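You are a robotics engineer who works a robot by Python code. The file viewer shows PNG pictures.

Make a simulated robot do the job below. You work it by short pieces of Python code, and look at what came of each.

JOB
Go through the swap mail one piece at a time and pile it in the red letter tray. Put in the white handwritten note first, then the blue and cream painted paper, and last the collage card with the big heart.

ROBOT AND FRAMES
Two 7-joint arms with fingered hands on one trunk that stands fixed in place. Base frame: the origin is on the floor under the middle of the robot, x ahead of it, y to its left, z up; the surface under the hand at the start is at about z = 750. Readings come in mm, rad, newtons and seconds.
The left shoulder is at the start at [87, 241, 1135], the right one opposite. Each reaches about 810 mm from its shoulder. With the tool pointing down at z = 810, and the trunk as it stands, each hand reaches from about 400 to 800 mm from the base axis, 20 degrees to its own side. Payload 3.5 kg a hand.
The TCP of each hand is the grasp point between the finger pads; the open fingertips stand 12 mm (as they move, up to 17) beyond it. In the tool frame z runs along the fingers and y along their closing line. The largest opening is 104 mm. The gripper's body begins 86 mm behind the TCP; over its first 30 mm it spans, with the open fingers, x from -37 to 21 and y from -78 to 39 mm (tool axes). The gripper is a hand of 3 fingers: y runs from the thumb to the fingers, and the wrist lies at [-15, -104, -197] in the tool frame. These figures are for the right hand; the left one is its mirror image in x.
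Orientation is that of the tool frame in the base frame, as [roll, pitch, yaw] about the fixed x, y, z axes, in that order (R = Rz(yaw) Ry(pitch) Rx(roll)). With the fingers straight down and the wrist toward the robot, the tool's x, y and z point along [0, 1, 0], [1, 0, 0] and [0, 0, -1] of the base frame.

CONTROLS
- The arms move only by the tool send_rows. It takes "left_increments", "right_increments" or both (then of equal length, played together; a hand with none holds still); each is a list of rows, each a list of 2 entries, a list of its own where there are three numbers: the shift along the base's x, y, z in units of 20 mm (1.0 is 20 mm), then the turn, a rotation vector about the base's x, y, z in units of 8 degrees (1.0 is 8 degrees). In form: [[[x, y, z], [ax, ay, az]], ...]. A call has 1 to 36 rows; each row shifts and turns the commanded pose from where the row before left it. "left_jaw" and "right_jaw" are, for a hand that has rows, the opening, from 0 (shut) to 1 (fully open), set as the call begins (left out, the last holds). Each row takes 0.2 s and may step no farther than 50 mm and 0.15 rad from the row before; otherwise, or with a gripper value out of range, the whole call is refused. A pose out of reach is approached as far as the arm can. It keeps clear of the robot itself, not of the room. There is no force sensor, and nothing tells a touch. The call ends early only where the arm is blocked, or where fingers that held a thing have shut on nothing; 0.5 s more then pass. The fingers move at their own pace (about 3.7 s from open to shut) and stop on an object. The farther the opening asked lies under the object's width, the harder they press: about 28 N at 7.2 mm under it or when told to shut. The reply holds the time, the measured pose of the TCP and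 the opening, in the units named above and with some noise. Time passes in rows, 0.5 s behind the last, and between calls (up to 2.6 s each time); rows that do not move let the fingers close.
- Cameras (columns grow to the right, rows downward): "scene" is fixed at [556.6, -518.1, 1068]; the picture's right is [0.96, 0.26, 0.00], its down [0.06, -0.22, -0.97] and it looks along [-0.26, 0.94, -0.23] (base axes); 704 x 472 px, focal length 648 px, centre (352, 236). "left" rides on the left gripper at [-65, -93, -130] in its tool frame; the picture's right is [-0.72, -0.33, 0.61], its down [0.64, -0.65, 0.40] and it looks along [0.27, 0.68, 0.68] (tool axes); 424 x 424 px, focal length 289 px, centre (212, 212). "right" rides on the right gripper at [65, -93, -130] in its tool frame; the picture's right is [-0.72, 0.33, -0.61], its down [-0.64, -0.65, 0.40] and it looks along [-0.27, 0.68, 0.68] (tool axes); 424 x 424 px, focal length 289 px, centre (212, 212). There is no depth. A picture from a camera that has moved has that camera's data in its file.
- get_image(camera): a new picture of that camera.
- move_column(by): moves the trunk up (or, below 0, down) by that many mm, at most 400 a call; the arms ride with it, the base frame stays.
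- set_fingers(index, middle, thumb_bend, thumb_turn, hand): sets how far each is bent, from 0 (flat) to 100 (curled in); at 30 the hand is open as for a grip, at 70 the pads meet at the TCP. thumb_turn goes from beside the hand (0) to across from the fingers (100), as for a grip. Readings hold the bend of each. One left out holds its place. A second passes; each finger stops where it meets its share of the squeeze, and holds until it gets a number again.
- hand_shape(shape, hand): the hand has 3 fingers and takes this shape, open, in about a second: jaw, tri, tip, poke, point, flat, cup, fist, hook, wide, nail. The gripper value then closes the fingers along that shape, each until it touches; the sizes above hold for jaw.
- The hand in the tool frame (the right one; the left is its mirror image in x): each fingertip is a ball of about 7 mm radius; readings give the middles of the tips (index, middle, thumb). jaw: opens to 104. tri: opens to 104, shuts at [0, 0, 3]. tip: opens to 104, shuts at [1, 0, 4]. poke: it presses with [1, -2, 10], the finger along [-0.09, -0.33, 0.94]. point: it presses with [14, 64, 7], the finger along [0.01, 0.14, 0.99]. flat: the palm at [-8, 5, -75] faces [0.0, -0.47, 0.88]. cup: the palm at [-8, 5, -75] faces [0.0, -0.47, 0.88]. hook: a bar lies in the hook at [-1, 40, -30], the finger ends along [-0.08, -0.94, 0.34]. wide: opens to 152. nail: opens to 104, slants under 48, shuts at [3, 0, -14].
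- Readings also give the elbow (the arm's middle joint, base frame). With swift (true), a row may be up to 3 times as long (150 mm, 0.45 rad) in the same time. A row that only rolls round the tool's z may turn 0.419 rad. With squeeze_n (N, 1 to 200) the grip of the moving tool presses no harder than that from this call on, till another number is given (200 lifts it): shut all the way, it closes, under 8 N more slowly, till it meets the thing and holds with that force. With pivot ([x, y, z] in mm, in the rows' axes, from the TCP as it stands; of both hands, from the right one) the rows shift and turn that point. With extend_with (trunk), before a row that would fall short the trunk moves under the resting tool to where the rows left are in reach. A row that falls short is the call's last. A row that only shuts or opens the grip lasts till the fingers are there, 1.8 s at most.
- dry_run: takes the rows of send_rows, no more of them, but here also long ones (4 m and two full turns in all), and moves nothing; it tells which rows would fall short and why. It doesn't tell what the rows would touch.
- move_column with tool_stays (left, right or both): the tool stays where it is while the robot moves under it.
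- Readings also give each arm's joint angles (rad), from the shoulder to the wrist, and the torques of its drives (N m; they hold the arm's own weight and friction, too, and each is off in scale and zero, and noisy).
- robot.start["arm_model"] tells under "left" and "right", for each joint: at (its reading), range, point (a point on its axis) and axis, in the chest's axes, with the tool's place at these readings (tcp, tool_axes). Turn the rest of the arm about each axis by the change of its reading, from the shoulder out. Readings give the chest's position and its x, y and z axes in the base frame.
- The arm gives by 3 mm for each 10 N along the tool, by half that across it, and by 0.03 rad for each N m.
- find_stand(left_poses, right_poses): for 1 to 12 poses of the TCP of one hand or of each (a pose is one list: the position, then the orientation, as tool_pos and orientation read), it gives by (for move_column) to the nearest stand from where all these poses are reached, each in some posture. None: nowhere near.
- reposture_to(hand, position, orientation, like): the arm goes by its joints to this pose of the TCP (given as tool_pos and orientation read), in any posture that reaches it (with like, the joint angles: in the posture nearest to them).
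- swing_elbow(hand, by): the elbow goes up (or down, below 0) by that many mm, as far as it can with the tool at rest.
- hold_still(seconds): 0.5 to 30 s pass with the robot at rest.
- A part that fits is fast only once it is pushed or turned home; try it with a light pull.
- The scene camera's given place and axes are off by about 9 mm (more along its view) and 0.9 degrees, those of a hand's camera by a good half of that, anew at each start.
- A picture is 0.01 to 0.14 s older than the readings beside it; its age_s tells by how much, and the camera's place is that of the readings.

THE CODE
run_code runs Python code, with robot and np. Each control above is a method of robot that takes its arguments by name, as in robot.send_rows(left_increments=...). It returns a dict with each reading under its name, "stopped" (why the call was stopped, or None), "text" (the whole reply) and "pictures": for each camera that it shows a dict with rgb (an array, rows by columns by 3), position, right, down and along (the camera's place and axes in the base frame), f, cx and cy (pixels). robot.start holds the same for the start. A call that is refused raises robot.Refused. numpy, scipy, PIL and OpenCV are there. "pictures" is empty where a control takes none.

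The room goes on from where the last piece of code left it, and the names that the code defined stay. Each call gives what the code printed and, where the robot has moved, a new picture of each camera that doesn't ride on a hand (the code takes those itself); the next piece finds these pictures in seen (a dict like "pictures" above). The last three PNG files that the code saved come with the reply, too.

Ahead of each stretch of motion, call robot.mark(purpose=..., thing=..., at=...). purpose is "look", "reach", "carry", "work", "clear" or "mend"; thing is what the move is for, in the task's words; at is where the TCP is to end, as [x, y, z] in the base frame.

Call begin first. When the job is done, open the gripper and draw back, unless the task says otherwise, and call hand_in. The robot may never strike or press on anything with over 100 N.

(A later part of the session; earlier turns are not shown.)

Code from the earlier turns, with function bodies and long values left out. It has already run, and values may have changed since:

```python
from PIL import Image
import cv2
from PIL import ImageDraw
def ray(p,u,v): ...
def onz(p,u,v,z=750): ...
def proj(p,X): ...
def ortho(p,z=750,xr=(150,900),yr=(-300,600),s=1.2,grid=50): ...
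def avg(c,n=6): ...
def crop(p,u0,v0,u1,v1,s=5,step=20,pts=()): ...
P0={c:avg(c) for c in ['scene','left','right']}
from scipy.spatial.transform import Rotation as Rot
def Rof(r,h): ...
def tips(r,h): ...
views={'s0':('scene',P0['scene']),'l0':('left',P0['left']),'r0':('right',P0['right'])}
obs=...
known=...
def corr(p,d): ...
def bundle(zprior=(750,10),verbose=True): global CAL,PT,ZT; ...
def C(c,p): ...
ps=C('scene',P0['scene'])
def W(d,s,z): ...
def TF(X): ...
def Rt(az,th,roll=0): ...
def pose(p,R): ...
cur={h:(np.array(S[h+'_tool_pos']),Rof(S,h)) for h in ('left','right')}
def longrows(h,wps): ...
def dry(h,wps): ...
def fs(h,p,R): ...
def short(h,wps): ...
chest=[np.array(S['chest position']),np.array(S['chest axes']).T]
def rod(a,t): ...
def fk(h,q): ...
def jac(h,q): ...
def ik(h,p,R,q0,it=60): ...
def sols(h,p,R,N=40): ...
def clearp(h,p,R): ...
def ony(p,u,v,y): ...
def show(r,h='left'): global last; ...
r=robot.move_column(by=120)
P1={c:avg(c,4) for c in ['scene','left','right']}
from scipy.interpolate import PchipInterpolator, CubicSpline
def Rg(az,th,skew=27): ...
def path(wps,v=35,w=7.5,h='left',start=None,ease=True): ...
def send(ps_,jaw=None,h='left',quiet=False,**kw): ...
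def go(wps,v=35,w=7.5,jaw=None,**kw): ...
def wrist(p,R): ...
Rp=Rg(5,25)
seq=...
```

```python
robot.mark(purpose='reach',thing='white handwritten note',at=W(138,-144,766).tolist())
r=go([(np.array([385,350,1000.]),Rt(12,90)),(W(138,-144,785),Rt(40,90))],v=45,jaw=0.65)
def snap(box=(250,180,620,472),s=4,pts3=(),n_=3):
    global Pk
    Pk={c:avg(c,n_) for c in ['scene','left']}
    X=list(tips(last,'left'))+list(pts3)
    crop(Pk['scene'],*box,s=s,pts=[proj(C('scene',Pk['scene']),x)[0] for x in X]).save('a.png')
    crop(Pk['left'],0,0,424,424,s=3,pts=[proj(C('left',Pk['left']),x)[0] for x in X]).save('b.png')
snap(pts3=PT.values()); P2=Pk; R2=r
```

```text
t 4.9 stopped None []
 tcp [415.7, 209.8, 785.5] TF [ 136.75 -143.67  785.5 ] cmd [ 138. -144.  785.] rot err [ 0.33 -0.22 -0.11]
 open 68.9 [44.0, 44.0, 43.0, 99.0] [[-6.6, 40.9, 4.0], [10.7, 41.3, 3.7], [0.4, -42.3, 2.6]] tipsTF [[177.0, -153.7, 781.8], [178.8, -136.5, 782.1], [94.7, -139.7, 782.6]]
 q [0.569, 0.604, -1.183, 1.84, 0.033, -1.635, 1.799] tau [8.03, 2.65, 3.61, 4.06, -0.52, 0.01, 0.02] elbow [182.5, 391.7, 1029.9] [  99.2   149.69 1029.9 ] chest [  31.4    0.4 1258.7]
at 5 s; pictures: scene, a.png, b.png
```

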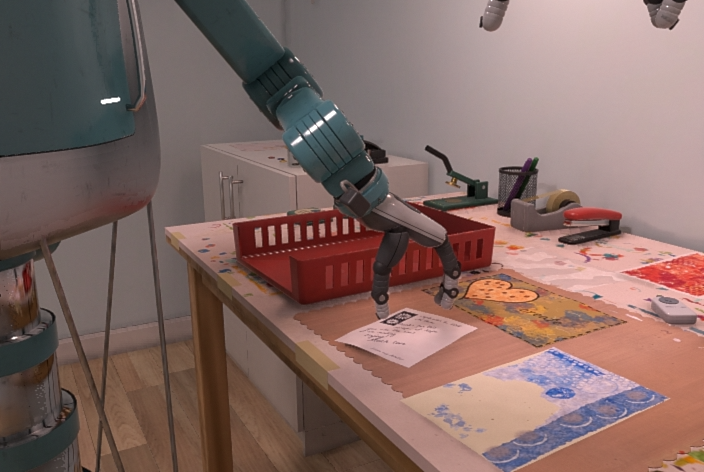

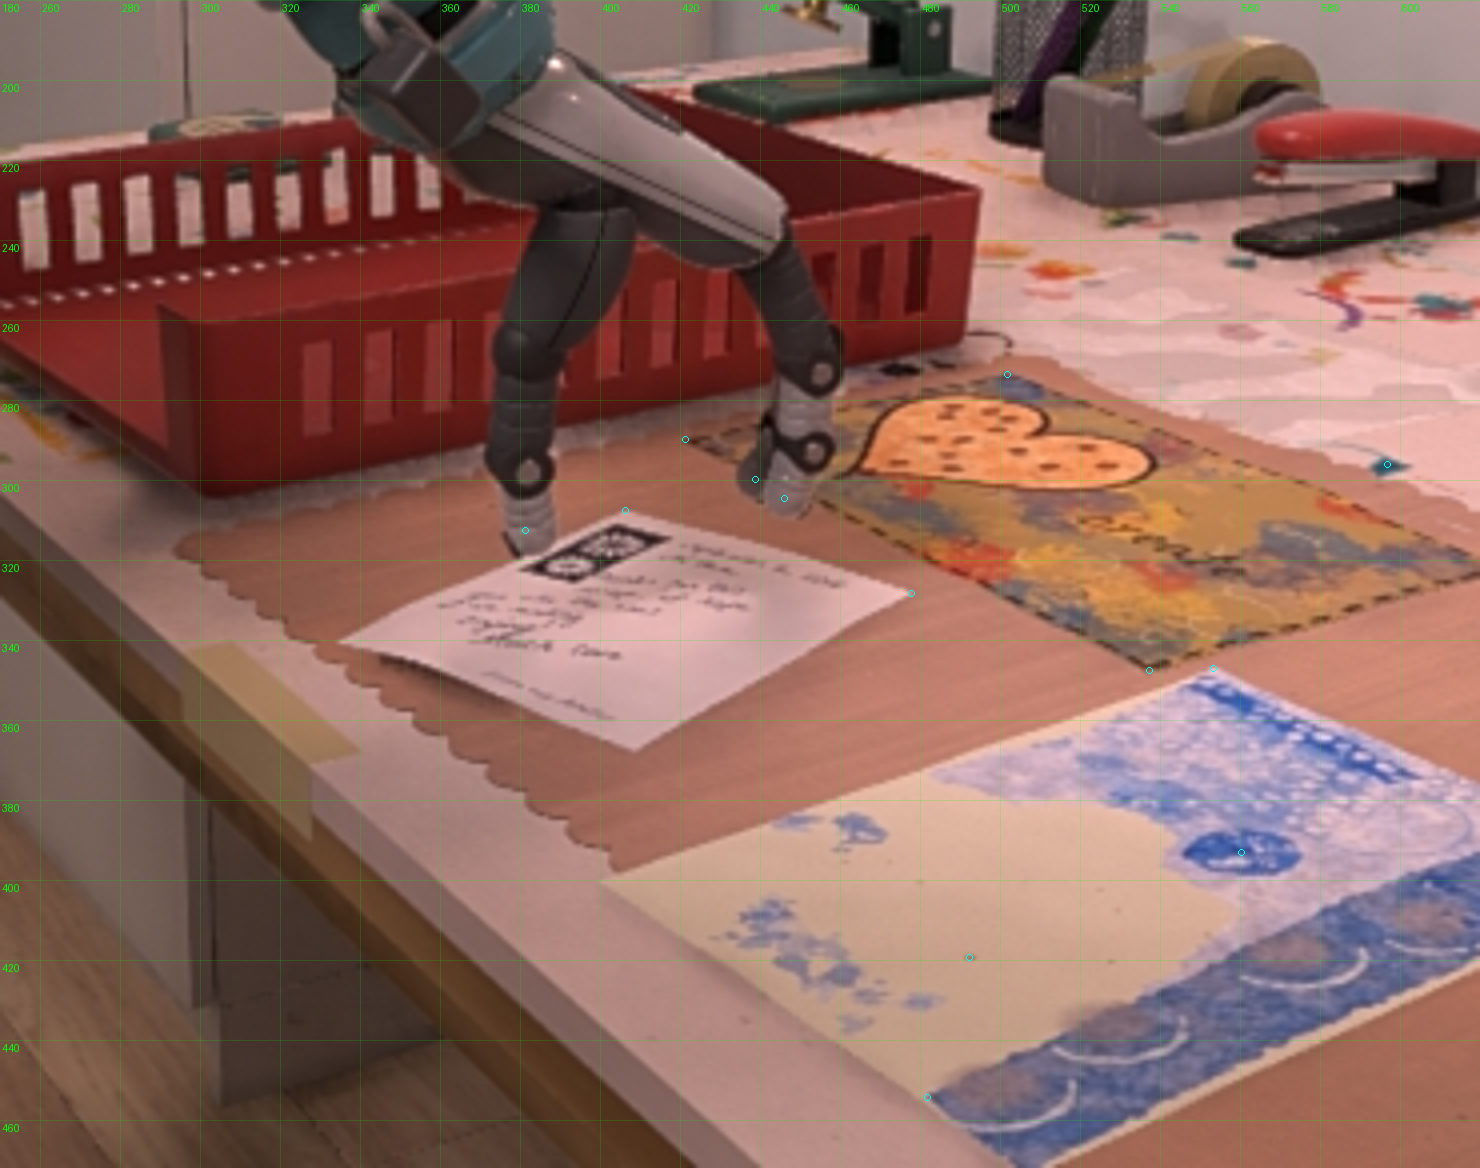

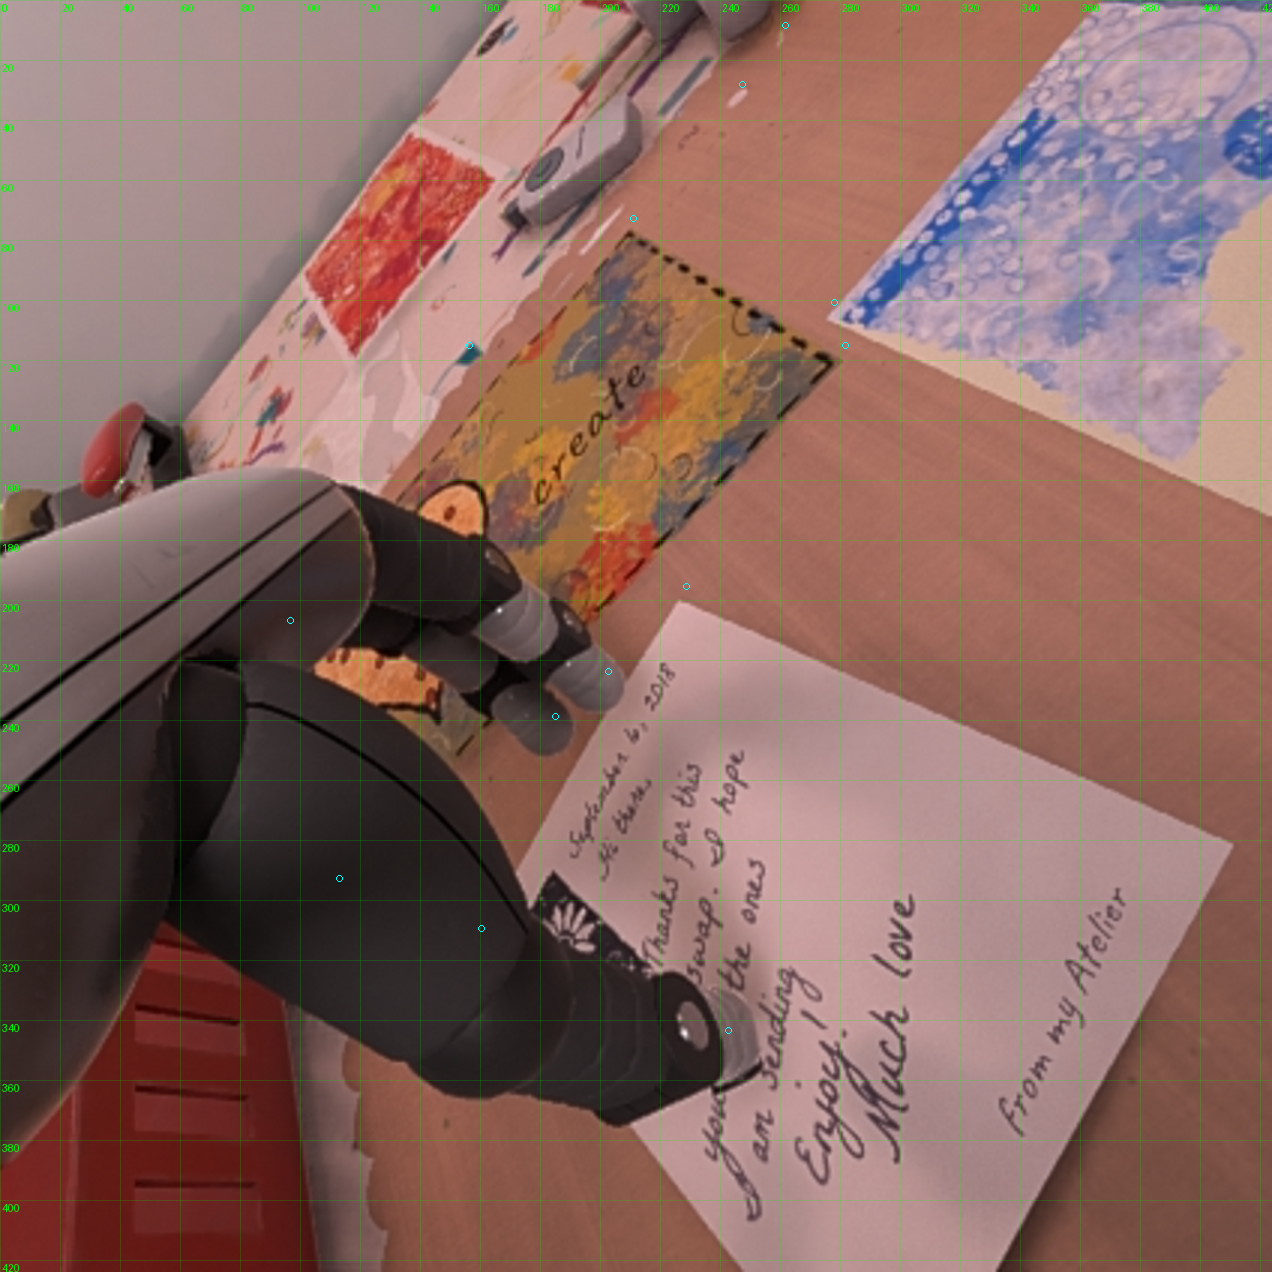

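```python
views['l2']=('left',P2['left']); obs['l2']=dict(C=(209,76.3),D=(280,120.7),E=(276,106.3),n_N2=(226.3,200),n_N3=(411.3,281.3),ws=(245.7,32.7),teal=(155.7,118))
obs['s0']['n_N3']=(408.8,367.8)
T2=tips(R2,'left')
known+= [('s0',T2[2],(250+529/4,180+533/4),1.),('s0',T2[0],(250+787/4,180+494/4),1.)]
bundle()
ps=C('scene',P0['scene'])
print(TF(np.array([onz(ps,u,v,ZT-.5) for u,v in [(440,472),(327.7,371),(295.5,343),(232,287),(179.5,239.5)]])))
for k in PT: print(k,TF(PT[k]))
```

```text
cost 18.480621896782953 157 82 ZT 751.99767712323 1.0558777231750114
{'scene': array([-0.78,  6.83, 15.76, -1.26, -1.33,  0.27]), 'left': array([ 3.17, -8.65, -8.51,  0.07,  0.05,  0.43]), 'right': array([ 1.85, -6.48,  1.88, -0.36, -0.7 ,  0.25])}
A [396.42 359.16 752.16] [0.99 1.49 1.11]
B [501.25 466.37 752.24] [1.31 1.81 1.17]
C [663.18 307.83 752.18] [1.23 1.54 1.16]
D [557.74 199.86 751.94] [0.84 1.15 1.1 ]
E [575.22 205.75 752.22] [0.87 1.17 1.11]
F [681.02 114.13 751.91] [1.05 1.35 1.21]
band [518.26 -26.87 751.82] [0.98 1.29 1.13]
circ [581.1   96.68 752.24] [0.83 1.22 1.15]
dot [522.1   30.13 752.18] [0.88 1.23 1.12]
n_N1 [390.2  284.34 752.42] [0.9  1.38 1.19]
n_N2 [487.73 239.12 752.47] [0.77 1.32 1.15]
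n_N3 [428.79 112.3  752.03] [0.8  1.08 1.16]
n_cap [858.18 167.18 787.57] [3.81 1.78 2.84]
n_er [1146.98  146.24  759.72] [10.24  2.77  4.94]
n_sep [773.91  10.21 770.14] [3.56 2.05 3.37]
n_sw [804.93 311.03 780.24] [2.98 2.01 2.41]
olive [704.91  35.2  751.86] [1.48 1.48 1.28]
red [754.8   81.22 751.99] [1.68 1.55 1.27]
sws [734.32 249.9  751.9 ] [1.66 1.72 1.23]
teal [633.41 398.13 751.66] [1.31 1.85 1.16]
ws [711.28 265.07 751.67] [1.31 1.44 1.18]
[ 0.91 -0.04  0.05 -0.25 -0.55 -0.19  0.85 -0.3   0.44 -0.21  0.14 -0.01  0.34 -0.58 -0.27  1.17 -0.15  0.8  -1.09 -0.53  0.31 -0.39  0.61  1.33]
[[  -0.67 -386.45  751.5 ]
 [   0.18 -185.78  751.5 ]
 [  -0.54 -102.99  751.5 ]
 [  -1.42  126.81  751.5 ]
 [  -0.4   441.34  751.5 ]]
A [228.21 -24.02 752.16]
B [378.13 -21.69 752.24]
C [ 381.52 -248.28  752.18]
D [ 230.62 -250.72  751.94]
E [ 247.18 -258.85  752.22]
F [ 257.82 -398.4   751.91]
band [  42.96 -383.95  751.82]
circ [ 174.58 -340.45  752.24]
dot [  85.82 -346.17  752.18]
n_N1 [171.12 -72.78 752.42]
n_N2 [ 208.55 -173.55  752.47]
n_N3 [  77.4  -222.12  752.03]
n_cap [ 420.98 -485.44  787.57]
n_er [ 611.34 -703.64  759.72]
n_sep [ 250.63 -537.6   770.14]
n_sw [ 484.44 -345.8   780.24]
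olive [ 219.22 -471.27  751.86]
red [ 287.05 -473.71  751.99]
sws [ 391.26 -339.51  751.9 ]
teal [ 423.95 -163.19  751.66]
ws [ 385.57 -312.51  751.67]
at 5 s; pictures: none, as the robot has not moved
```

```python
def force(r,r0):
    J=jac('left',r['left_joint angles'])[:3]/1000
    dt=np.array(r['left_joint torques'])-np.array(r0['left_joint torques'])
    wgt=1/np.array([.4,.4,.25,.25,.08,.08,.08])
    return -np.linalg.lstsq(J.T*wgt[:,None],dt*wgt,rcond=None)[0]
Rd=Rt(40,89.3)
r0=go([(W(138,-143,764),Rd)],v=10,w=2)
for z in (762.5,761.2,760):
    r=send([(W(138,-143,z),Rd)]); F=force(r,r0); print('F',F)
    if F[2]>5: break
snap()
```

```text
t 6.1 stopped None []
 tcp [415.4, 210.0, 764.2] TF [ 136.68 -143.31  764.2 ] cmd [ 138. -143.  764.] rot err [-0.07 -0.09 -0.23]
 open 68.9 [44.0, 44.0, 43.0, 99.0] [[-6.6, 40.9, 4.0], [10.7, 41.3, 3.7], [0.4, -42.3, 2.6]] tipsTF [[176.9, -153.4, 760.7], [178.8, -136.2, 761.0], [94.6, -139.3, 761.1]]
 q [0.545, 0.586, -1.196, 1.772, -0.003, -1.574, 1.819] tau [8.24, 1.63, 3.35, 3.69, -0.65, -0.05, 0.04] elbow [177.4, 384.1, 1021.4] [  90.22  147.89 1021.4 ] chest [  31.3    0.4 1258.7]
t 6.6 stopped None []
 tcp [415.6, 211.5, 763.3] TF [ 137.87 -142.39  763.3 ] cmd [ 138.  -143.   762.5] rot err [-0.16 -0.16 -0.23]
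 open 68.9 [44.0, 44.0, 43.0, 99.0] [[-6.6, 40.9, 4.0], [10.7, 41.3, 3.7], [0.4, -42.3, 2.6]] tipsTF [[178.1, -152.5, 759.8], [180.0, -135.3, 760.1], [95.8, -138.3, 760.2]]
 q [0.543, 0.588, -1.196, 1.772, -0.005, -1.571, 1.819] tau [7.31, 2.6, 3.39, 3.66, -0.68, -0.01, 0.07] elbow [177.4, 384.1, 1021.4] [  90.22  147.89 1021.4 ] chest [  31.3    0.4 1258.7]
F [-0.43 -0.34  1.03]
t 7.1 stopped None []
 tcp [416.2, 211.0, 763.1] TF [ 137.95 -143.17  763.1 ] cmd [ 138.  -143.   761.2] rot err [-0.15 -0.08 -0.23]
 open 69.0 [44.0, 44.0, 43.0, 99.0] [[-6.6, 40.9, 4.0], [10.7, 41.3, 3.7], [0.4, -42.3, 2.6]] tipsTF [[178.2, -153.3, 759.6], [180.1, -136.1, 759.8], [95.9, -139.1, 760.0]]
 q [0.543, 0.586, -1.194, 1.768, -0.005, -1.567, 1.819] tau [6.86, 2.4, 3.12, 3.15, -0.34, 0.07, -0.03] elbow [177.4, 384.1, 1021.4] [  90.22  147.89 1021.4 ] chest [  31.2    0.4 1258.7]
F [-0.42 -0.08  3.32]
t 7.6 stopped None []
 tcp [416.3, 210.9, 762.9] TF [ 137.95 -143.31  762.9 ] cmd [ 138. -143.  760.] rot err [-0.23  0.01 -0.23]
 open 69.0 [44.0, 44.0, 43.0, 99.0] [[-6.6, 40.9, 4.0], [10.7, 41.3, 3.7], [0.4, -42.3, 2.6]] tipsTF [[178.2, -153.4, 759.3], [180.1, -136.2, 759.6], [95.9, -139.3, 759.9]]
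 q [0.543, 0.586, -1.192, 1.766, -0.002, -1.566, 1.817] tau [6.53, 1.92, 2.84, 2.58, -0.2, 0.01, -0.04] elbow [177.4, 384.1, 1021.4] [  90.22  147.89 1021.4 ] chest [  31.     0.3 1258.7]
F [-0.45 -0.28  4.82]
at 8 s; pictures: scene, a.png, b.png
```

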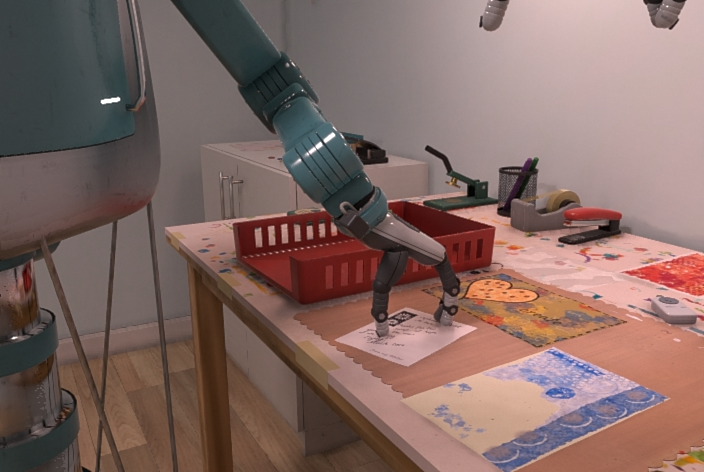

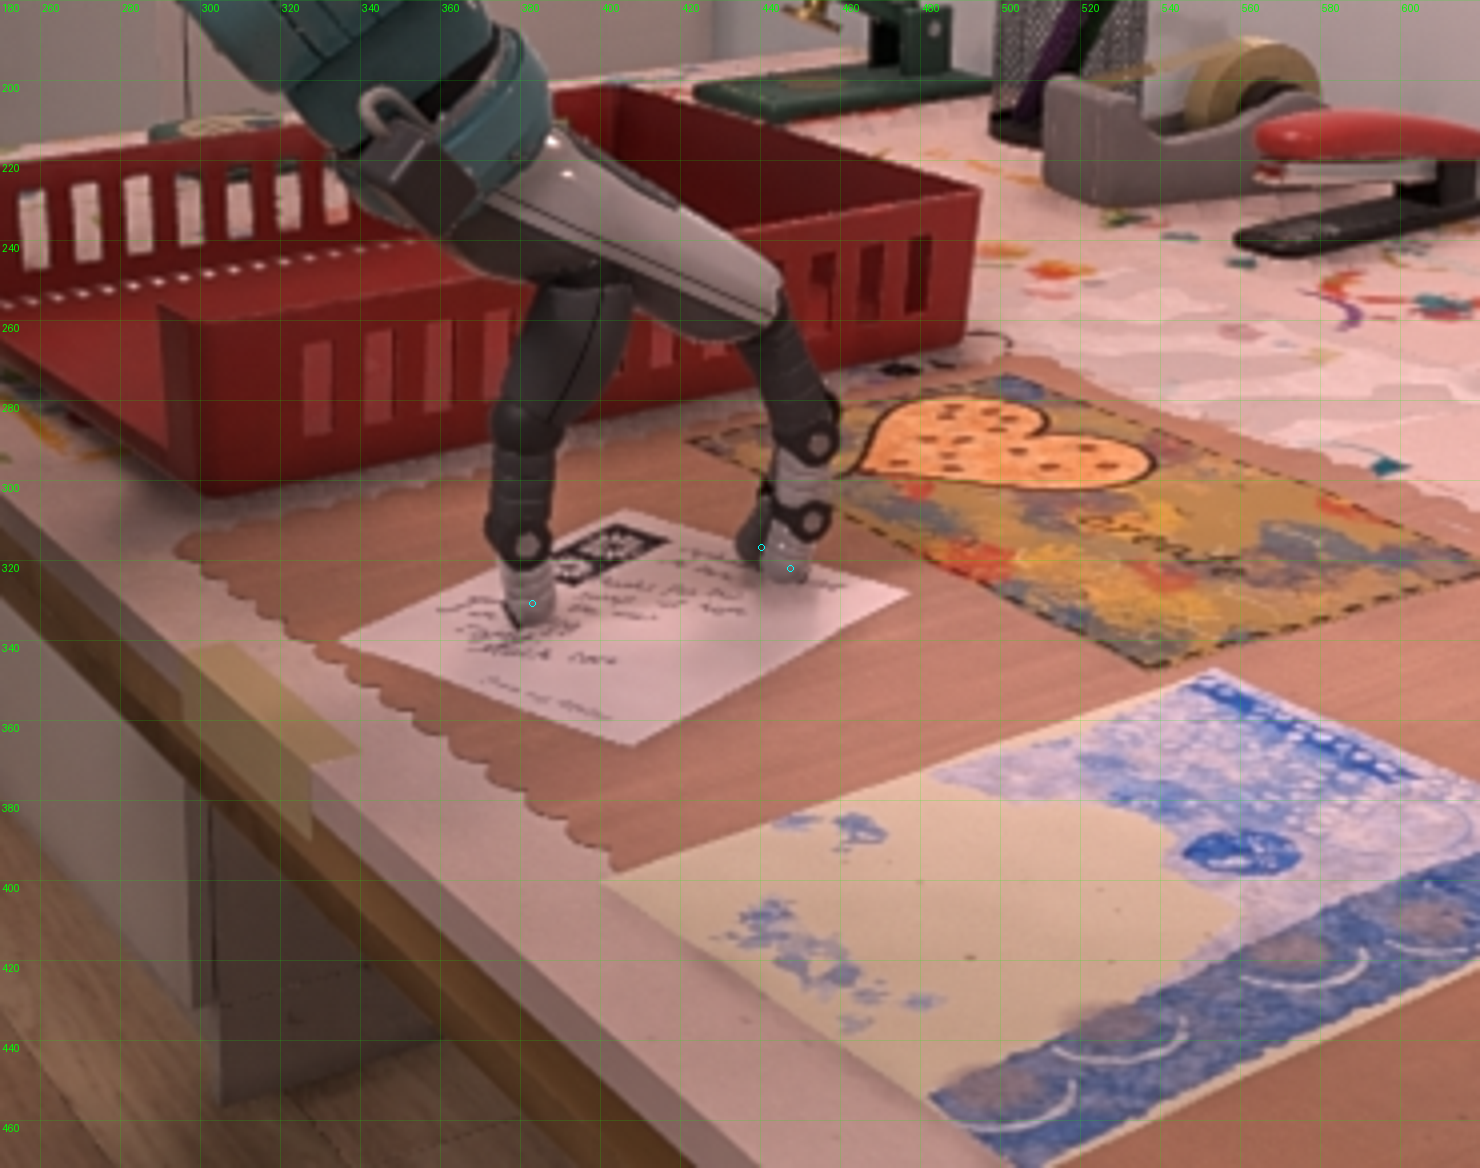

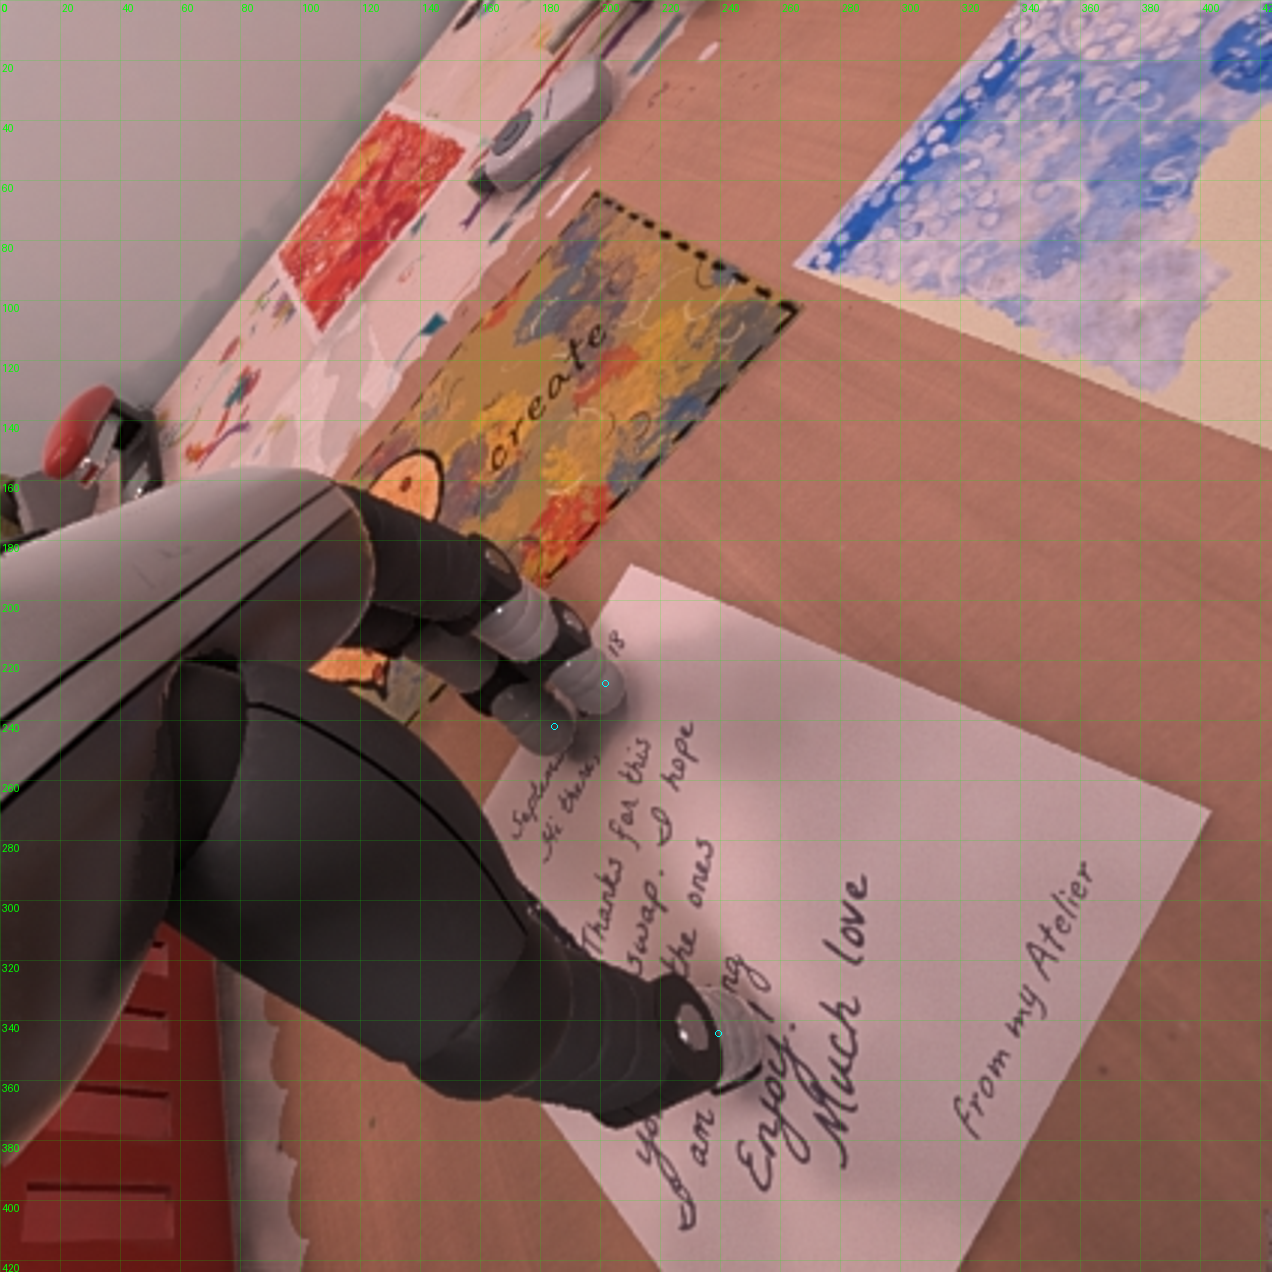

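```python
robot.mark(purpose='work',thing='white handwritten note',at=W(42,-176,763).tolist())
PP=path([(W(42,-176,760),Rt(-20,89.3))],v=14,w=6.5); print(len(PP),short('left',PP))
r=send(PP[:4]); print(force(r,r0))
snap()
```

```text
11 OK
t 8.8 stopped None []
 tcp [400.6, 180.2, 762.8] TF [ 105.19 -154.06  762.8 ] cmd [ 105.13 -154.3   760.  ] rot err [-0.1  -0.06  0.1 ]
 open 67.0 [44.0, 44.0, 44.0, 99.0] [[-6.6, 40.9, 4.0], [10.7, 41.3, 3.7], [-0.2, -40.5, 3.0]] tipsTF [[139.4, -177.5, 759.3], [147.1, -162.0, 759.6], [68.5, -137.0, 759.3]]
 q [0.571, 0.654, -1.316, 1.861, -0.031, -1.391, 1.651] tau [5.94, 2.92, 2.1, 2.93, -0.13, 0.15, 0.06] elbow [181.3, 401.1, 1034.8] [ 104.96  157.21 1034.8 ] chest [  31.2    0.3 1258.2]
[-0.25  0.52  5.48]
at 9 s; pictures: scene, a.png, b.png
```

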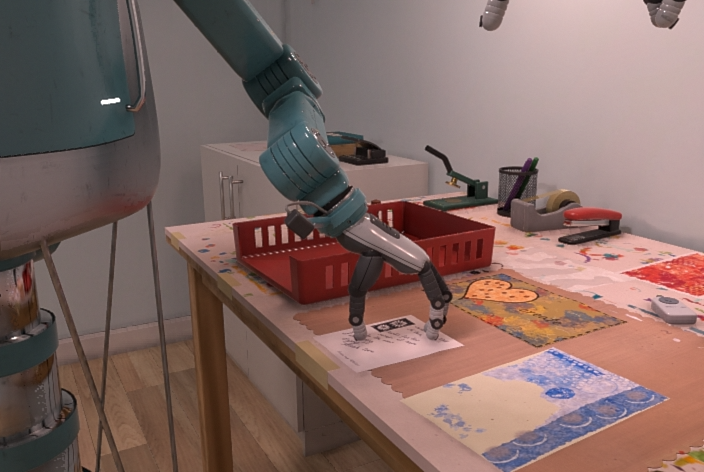

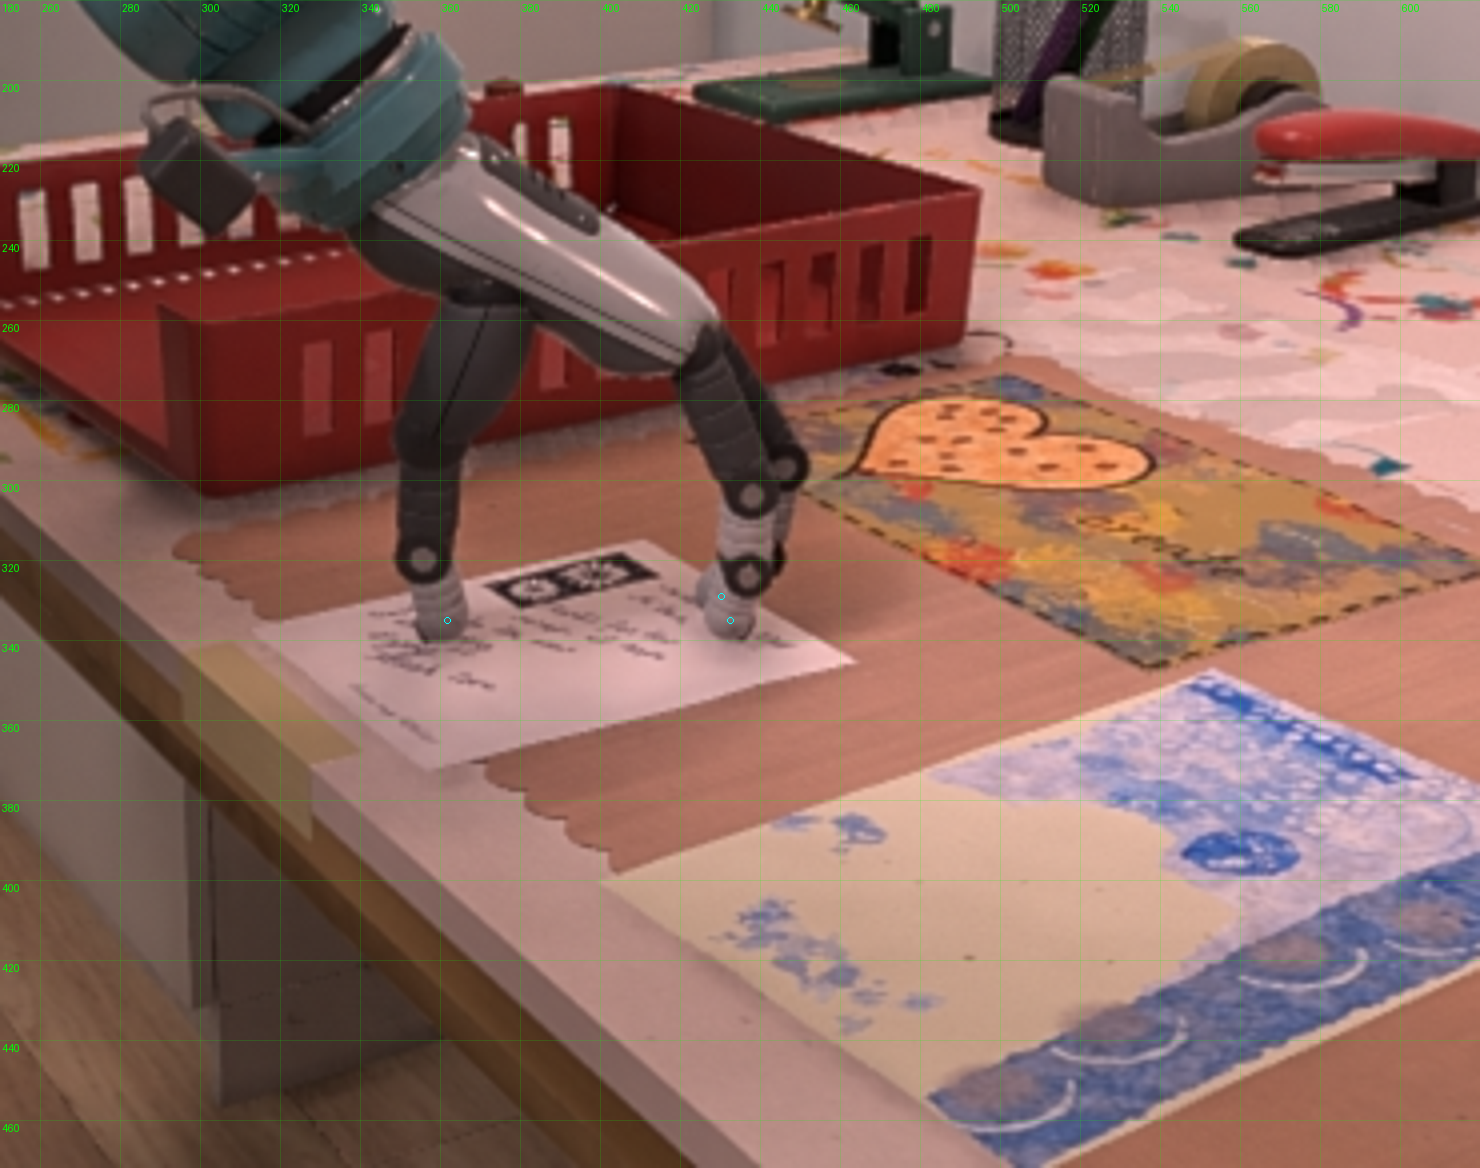

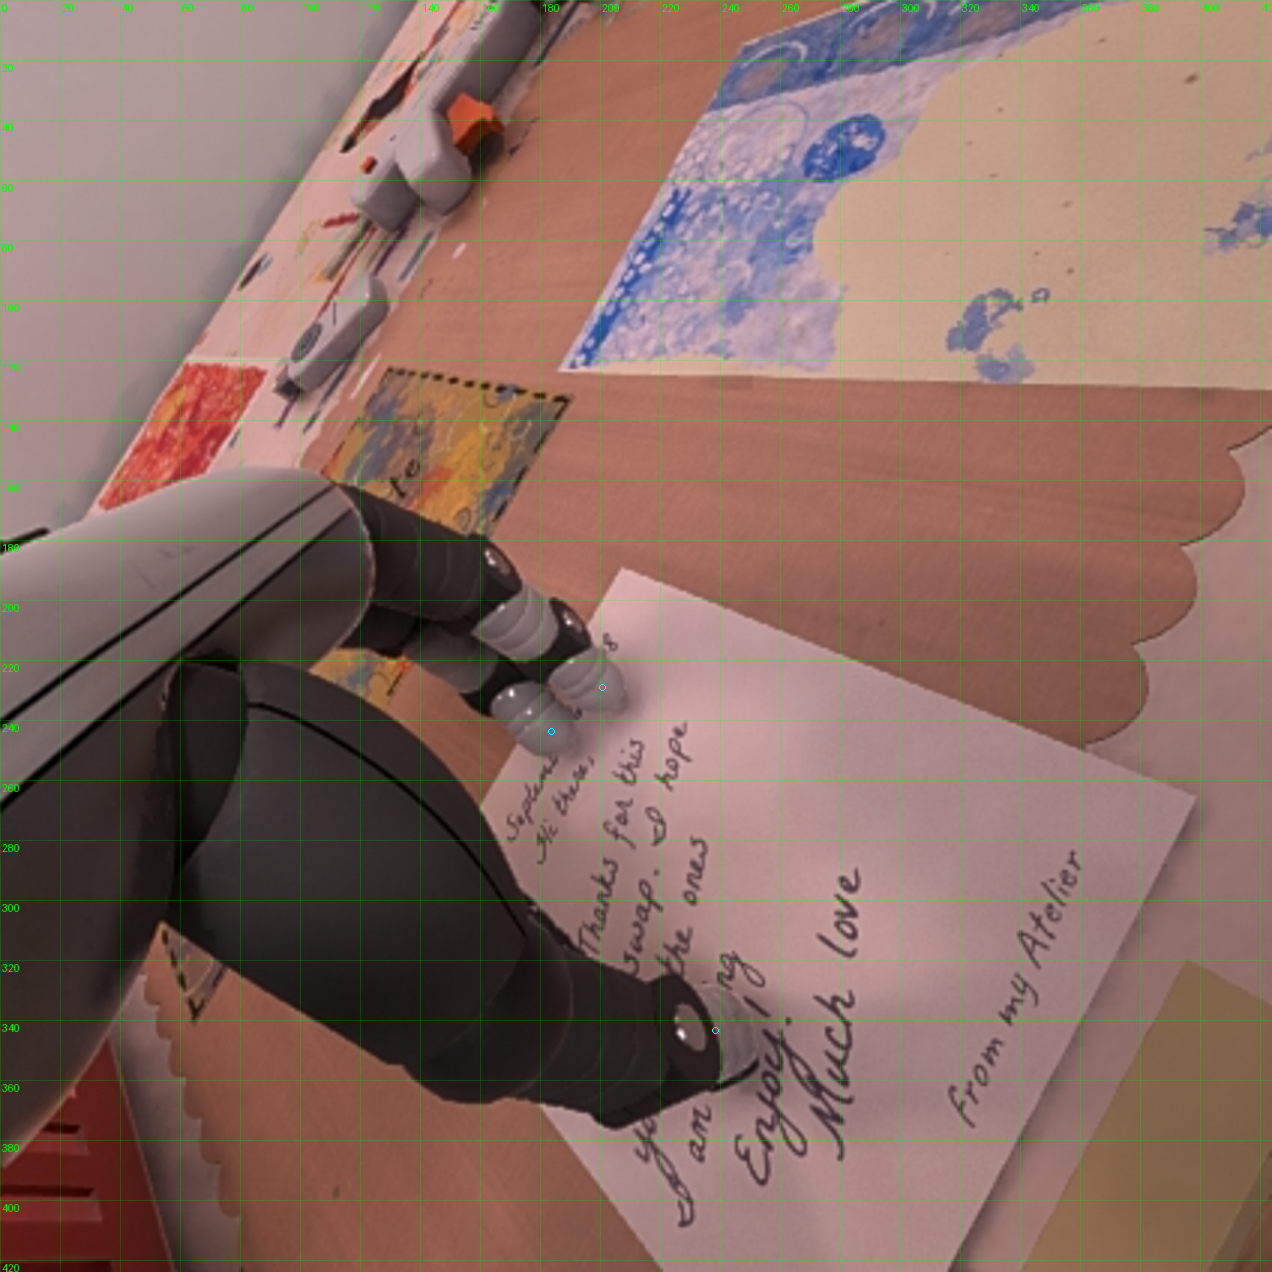

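```python
r=send(PP[4:])
def orthoT(p,z=752,dr=(-130,300),sr=(-450,50),s=2.4,grid=25):
    ds=np.arange(dr[1],dr[0],-1/s); ss=np.arange(sr[1],sr[0],-1/s)
    D,Sg=np.meshgrid(ds,ss,indexing='ij')
    uv,a=proj(p,W(D[...,None],Sg[...,None],z)); uv[a<=0]=-10
    im=Image.fromarray(cv2.remap(p['rgb'],(uv[...,0]-.5).astype('f4'),(uv[...,1]-.5).astype('f4'),cv2.INTER_CUBIC)); d=ImageDraw.Draw(im,'RGBA')
    for x in range(int(np.ceil(dr[0]/grid)*grid),dr[1],grid):
        d.line([(0,(dr[1]-x)*s),(im.width,(dr[1]-x)*s)],fill=(0,255,0,60)); d.text((2,(dr[1]-x)*s),str(x),fill=(0,255,0,255))
    for y in range(int(np.ceil(sr[0]/grid)*grid),sr[1],grid):
        d.line([((sr[1]-y)*s,0),((sr[1]-y)*s,im.height)],fill=(0,255,0,60)); d.text(((sr[1]-y)*s,2),str(y),fill=(0,255,0,255))
    return im
snap(box=(180,200,550,472)); orthoT(C('left',Pk['left'])).save('c.png')
```

```text
t 10.8 stopped None []
 tcp [371.2, 120.5, 763.1] TF [  42.28 -175.76  763.1 ] cmd [  42. -176.  760.] rot err [ 0.01 -0.15  0.02]
 open 58.0 [50.0, 47.0, 46.0, 100.0] [[-6.7, 33.4, 3.8], [11.3, 36.9, 4.5], [0.5, -36.8, 2.8]] tipsTF [[50.5, -208.9, 759.8], [68.3, -204.4, 759.2], [27.0, -142.3, 759.8]]
 q [0.682, 0.726, -1.51, 1.923, 0.016, -0.988, 1.239] tau [5.65, 3.0, 2.72, 2.5, -0.32, 0.25, 0.08] elbow [189.9, 420.3, 1053.6] [ 124.59  164.79 1053.6 ] chest [  31.     0.7 1259.8]
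at 11 s; pictures: scene, a.png, b.png, c.png
```

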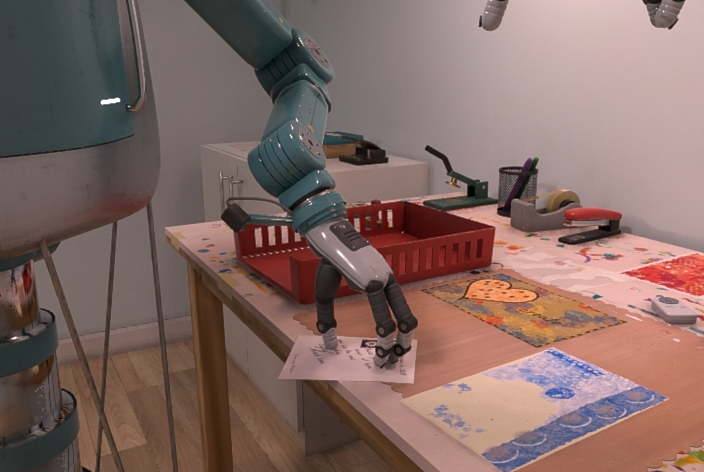

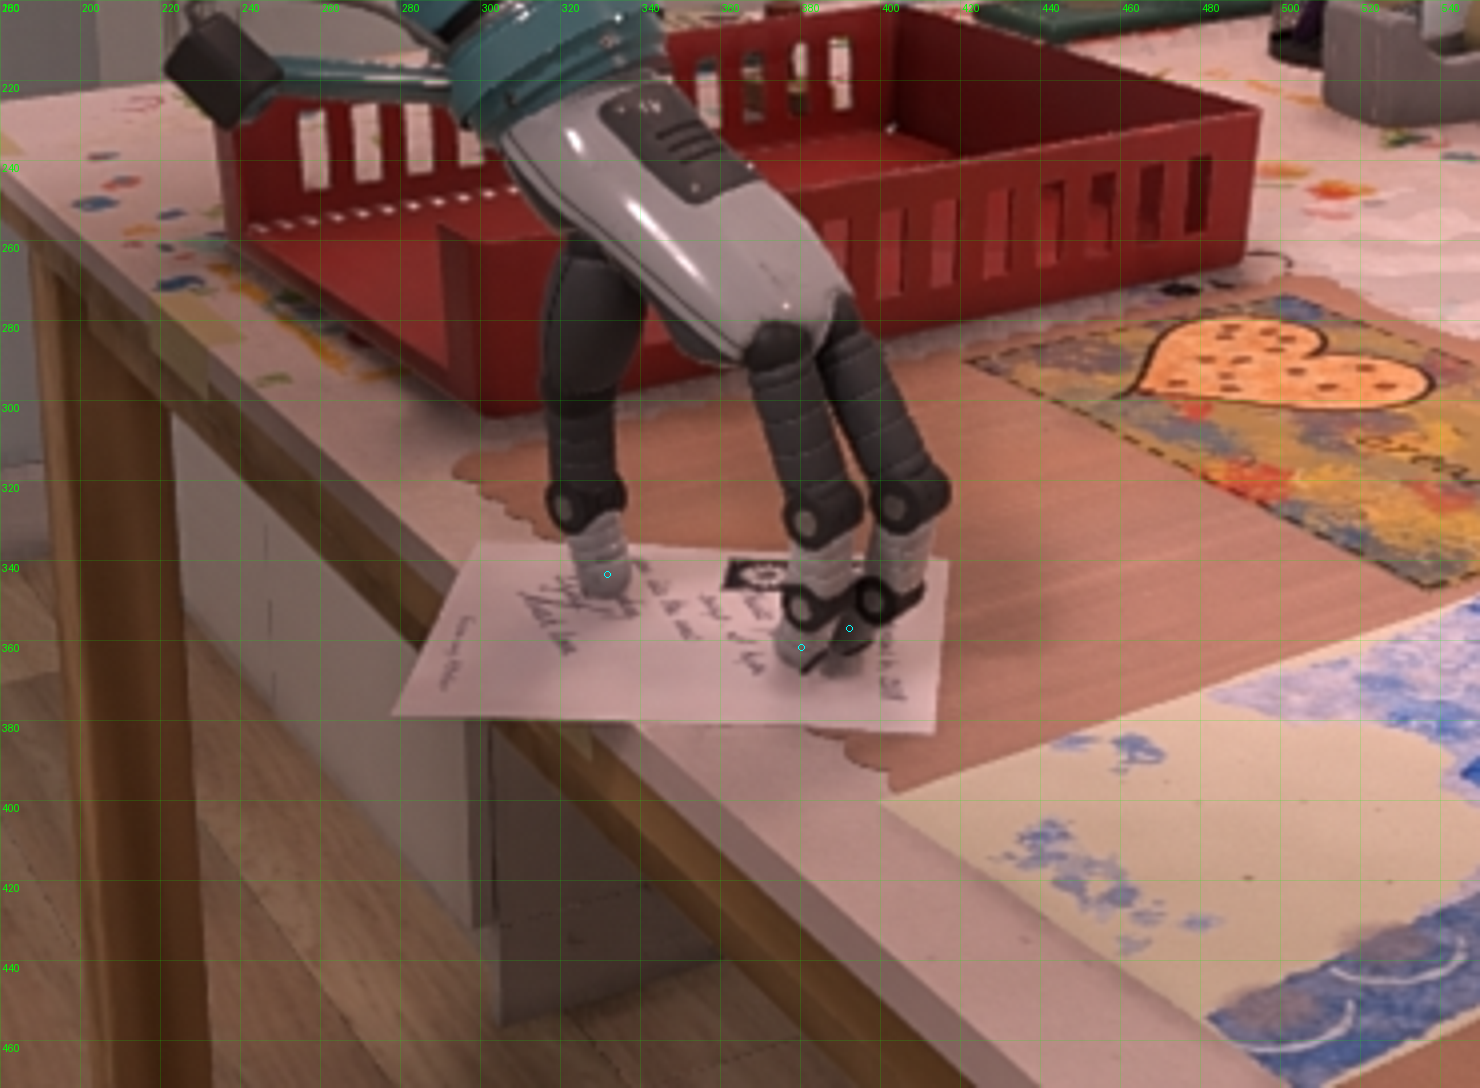

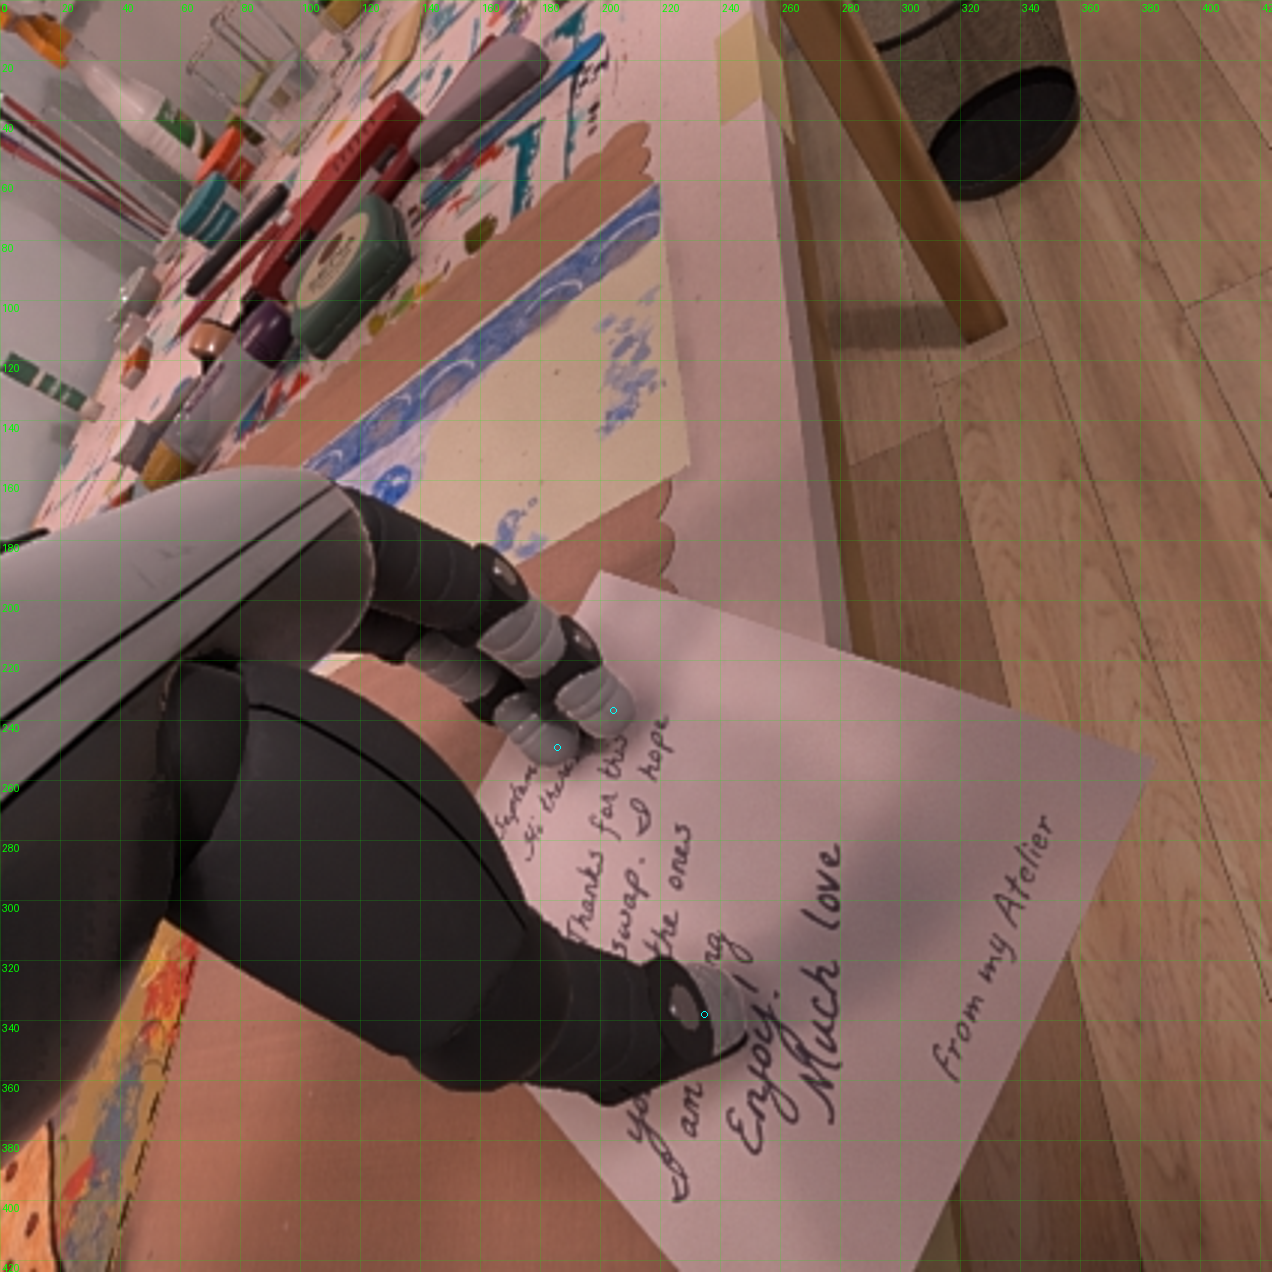

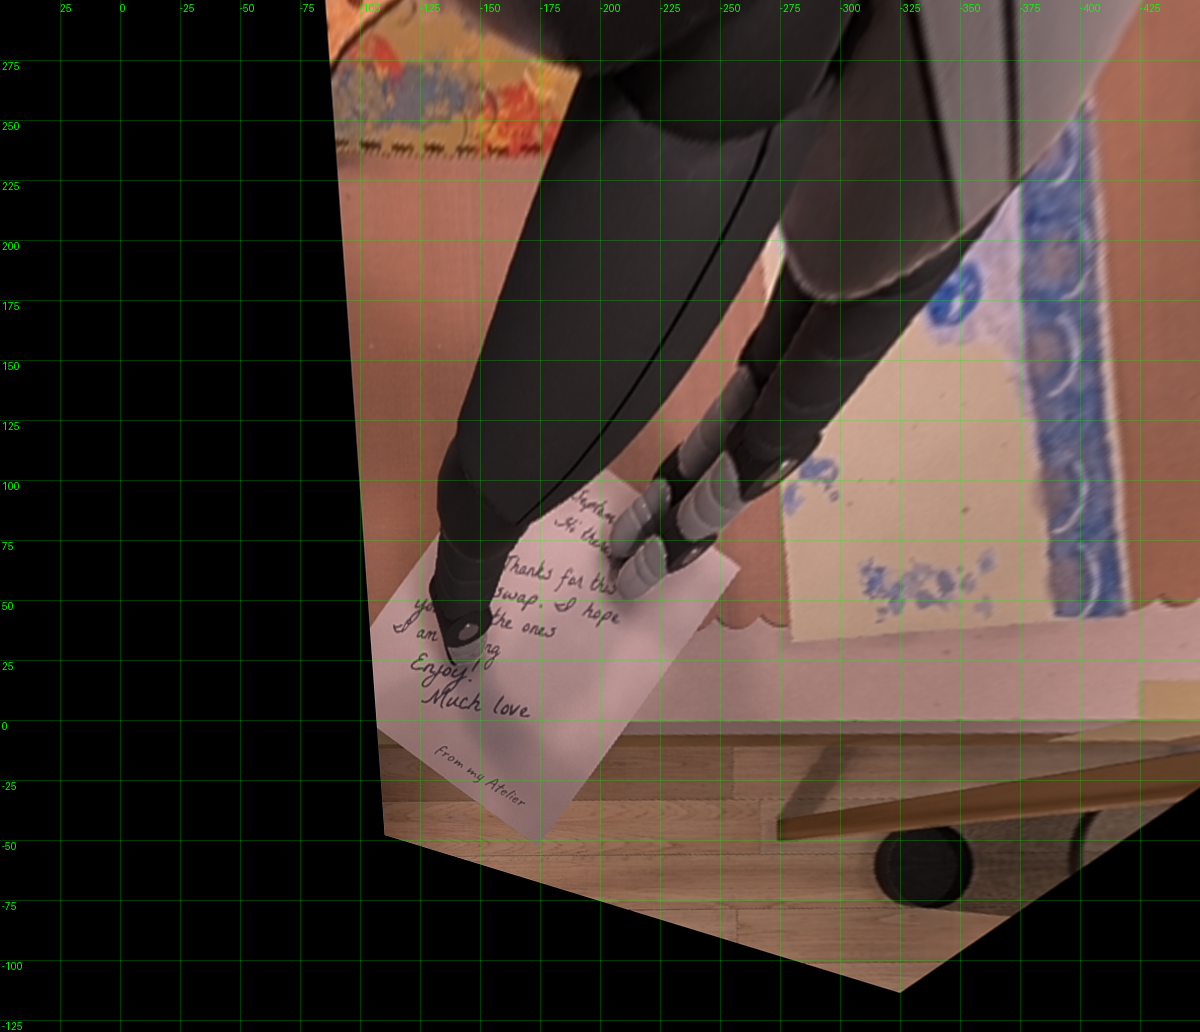

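```python
def spheres(o):
    a=o/2+7
    return {'ttip':([0,-a,3],8),'tj':([0,-a*.8-9,-14],11),'tm':([2,-a*.3-29,-55],13),'tb':([3,-30,-85],19),'heel':([8,-55,-115],29),'flange':([15,-66,-148],37),'wrist':([15,-104,-197],52),'cam':([-68,-100,-138],25),'idx':([-6,a,4],8),'mid':([11,a,4],8)}
BOX={'table':([0,-900,680],[800,520,752]),'trR':([55,7,750],[398,22,816]),'trL':([47,250,750],[392,275,816]),'trB':([386,10,750],[400,275,816]),'lipR':([52,7,750],[60,40,816]),'lipL':([45,228,750],[54,262,816]),'floor':([50,10,750],[395,270,758])}
def clr(P,o):
    best={}
    for i,(p,R) in enumerate(P):
        for k,(c,rad) in spheres(o).items():
            x=TF(p+R@np.array(c))
            for b,(lo,hi) in BOX.items():
                dd=np.linalg.norm(np.maximum(0,np.maximum(np.array(lo)-x,x-np.array(hi))))-rad
                if dd<best.get((k,b),(1e9,))[0]: best[(k,b)]=(round(dd),i)
    return sorted(best.items(),key=lambda kv:kv[1][0])[:9]
Rp=Rg(9,25)
wp=[(W(39,-173,778),Rt(-20,88)),(W(-36,-132,790),Rt(-20,60,-5)),(W(-44,-134,772),Rg(9,30))]
P=path(wp,v=25); print(len(P),short('left',P),clr(P,58))
for p,R in P: print(TF(p+R@np.array([0,-36,3])))
```

```text
11 row 11 (row 11: the arm would meet the robot's body; short by 3.0 mm and 0.052 rad; the last pose is in reach with the trunk moved by -50.0 mm; with extend_with the robot looks for a place from which the rows are in reach) [(('ttip', 'table'), (7, 0)), (('idx', 'table'), (7, 0)), (('mid', 'table'), (7, 0)), (('tj', 'table'), (21, 0)), (('tm', 'table'), (60, 0)), (('tb', 'table'), (71, 10)), (('heel', 'table'), (74, 9)), (('flange', 'table'), (77, 9)), (('wrist', 'table'), (90, 8))]
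[  25.59 -142.39  766.64]
[  13.99 -134.05  776.22]
[  -7.2  -122.58  776.24]
[ -28.67 -112.44  774.37]
[ -45.61 -106.12  771.48]
[ -51.4  -107.37  767.76]
[ -53.85 -111.24  762.84]
[ -55.83 -115.58  756.8 ]
[ -57.13 -120.15  749.76]
[ -57.57 -124.03  743.08]
[ -57.53 -125.94  739.49]
at 11 s; pictures: scene
```

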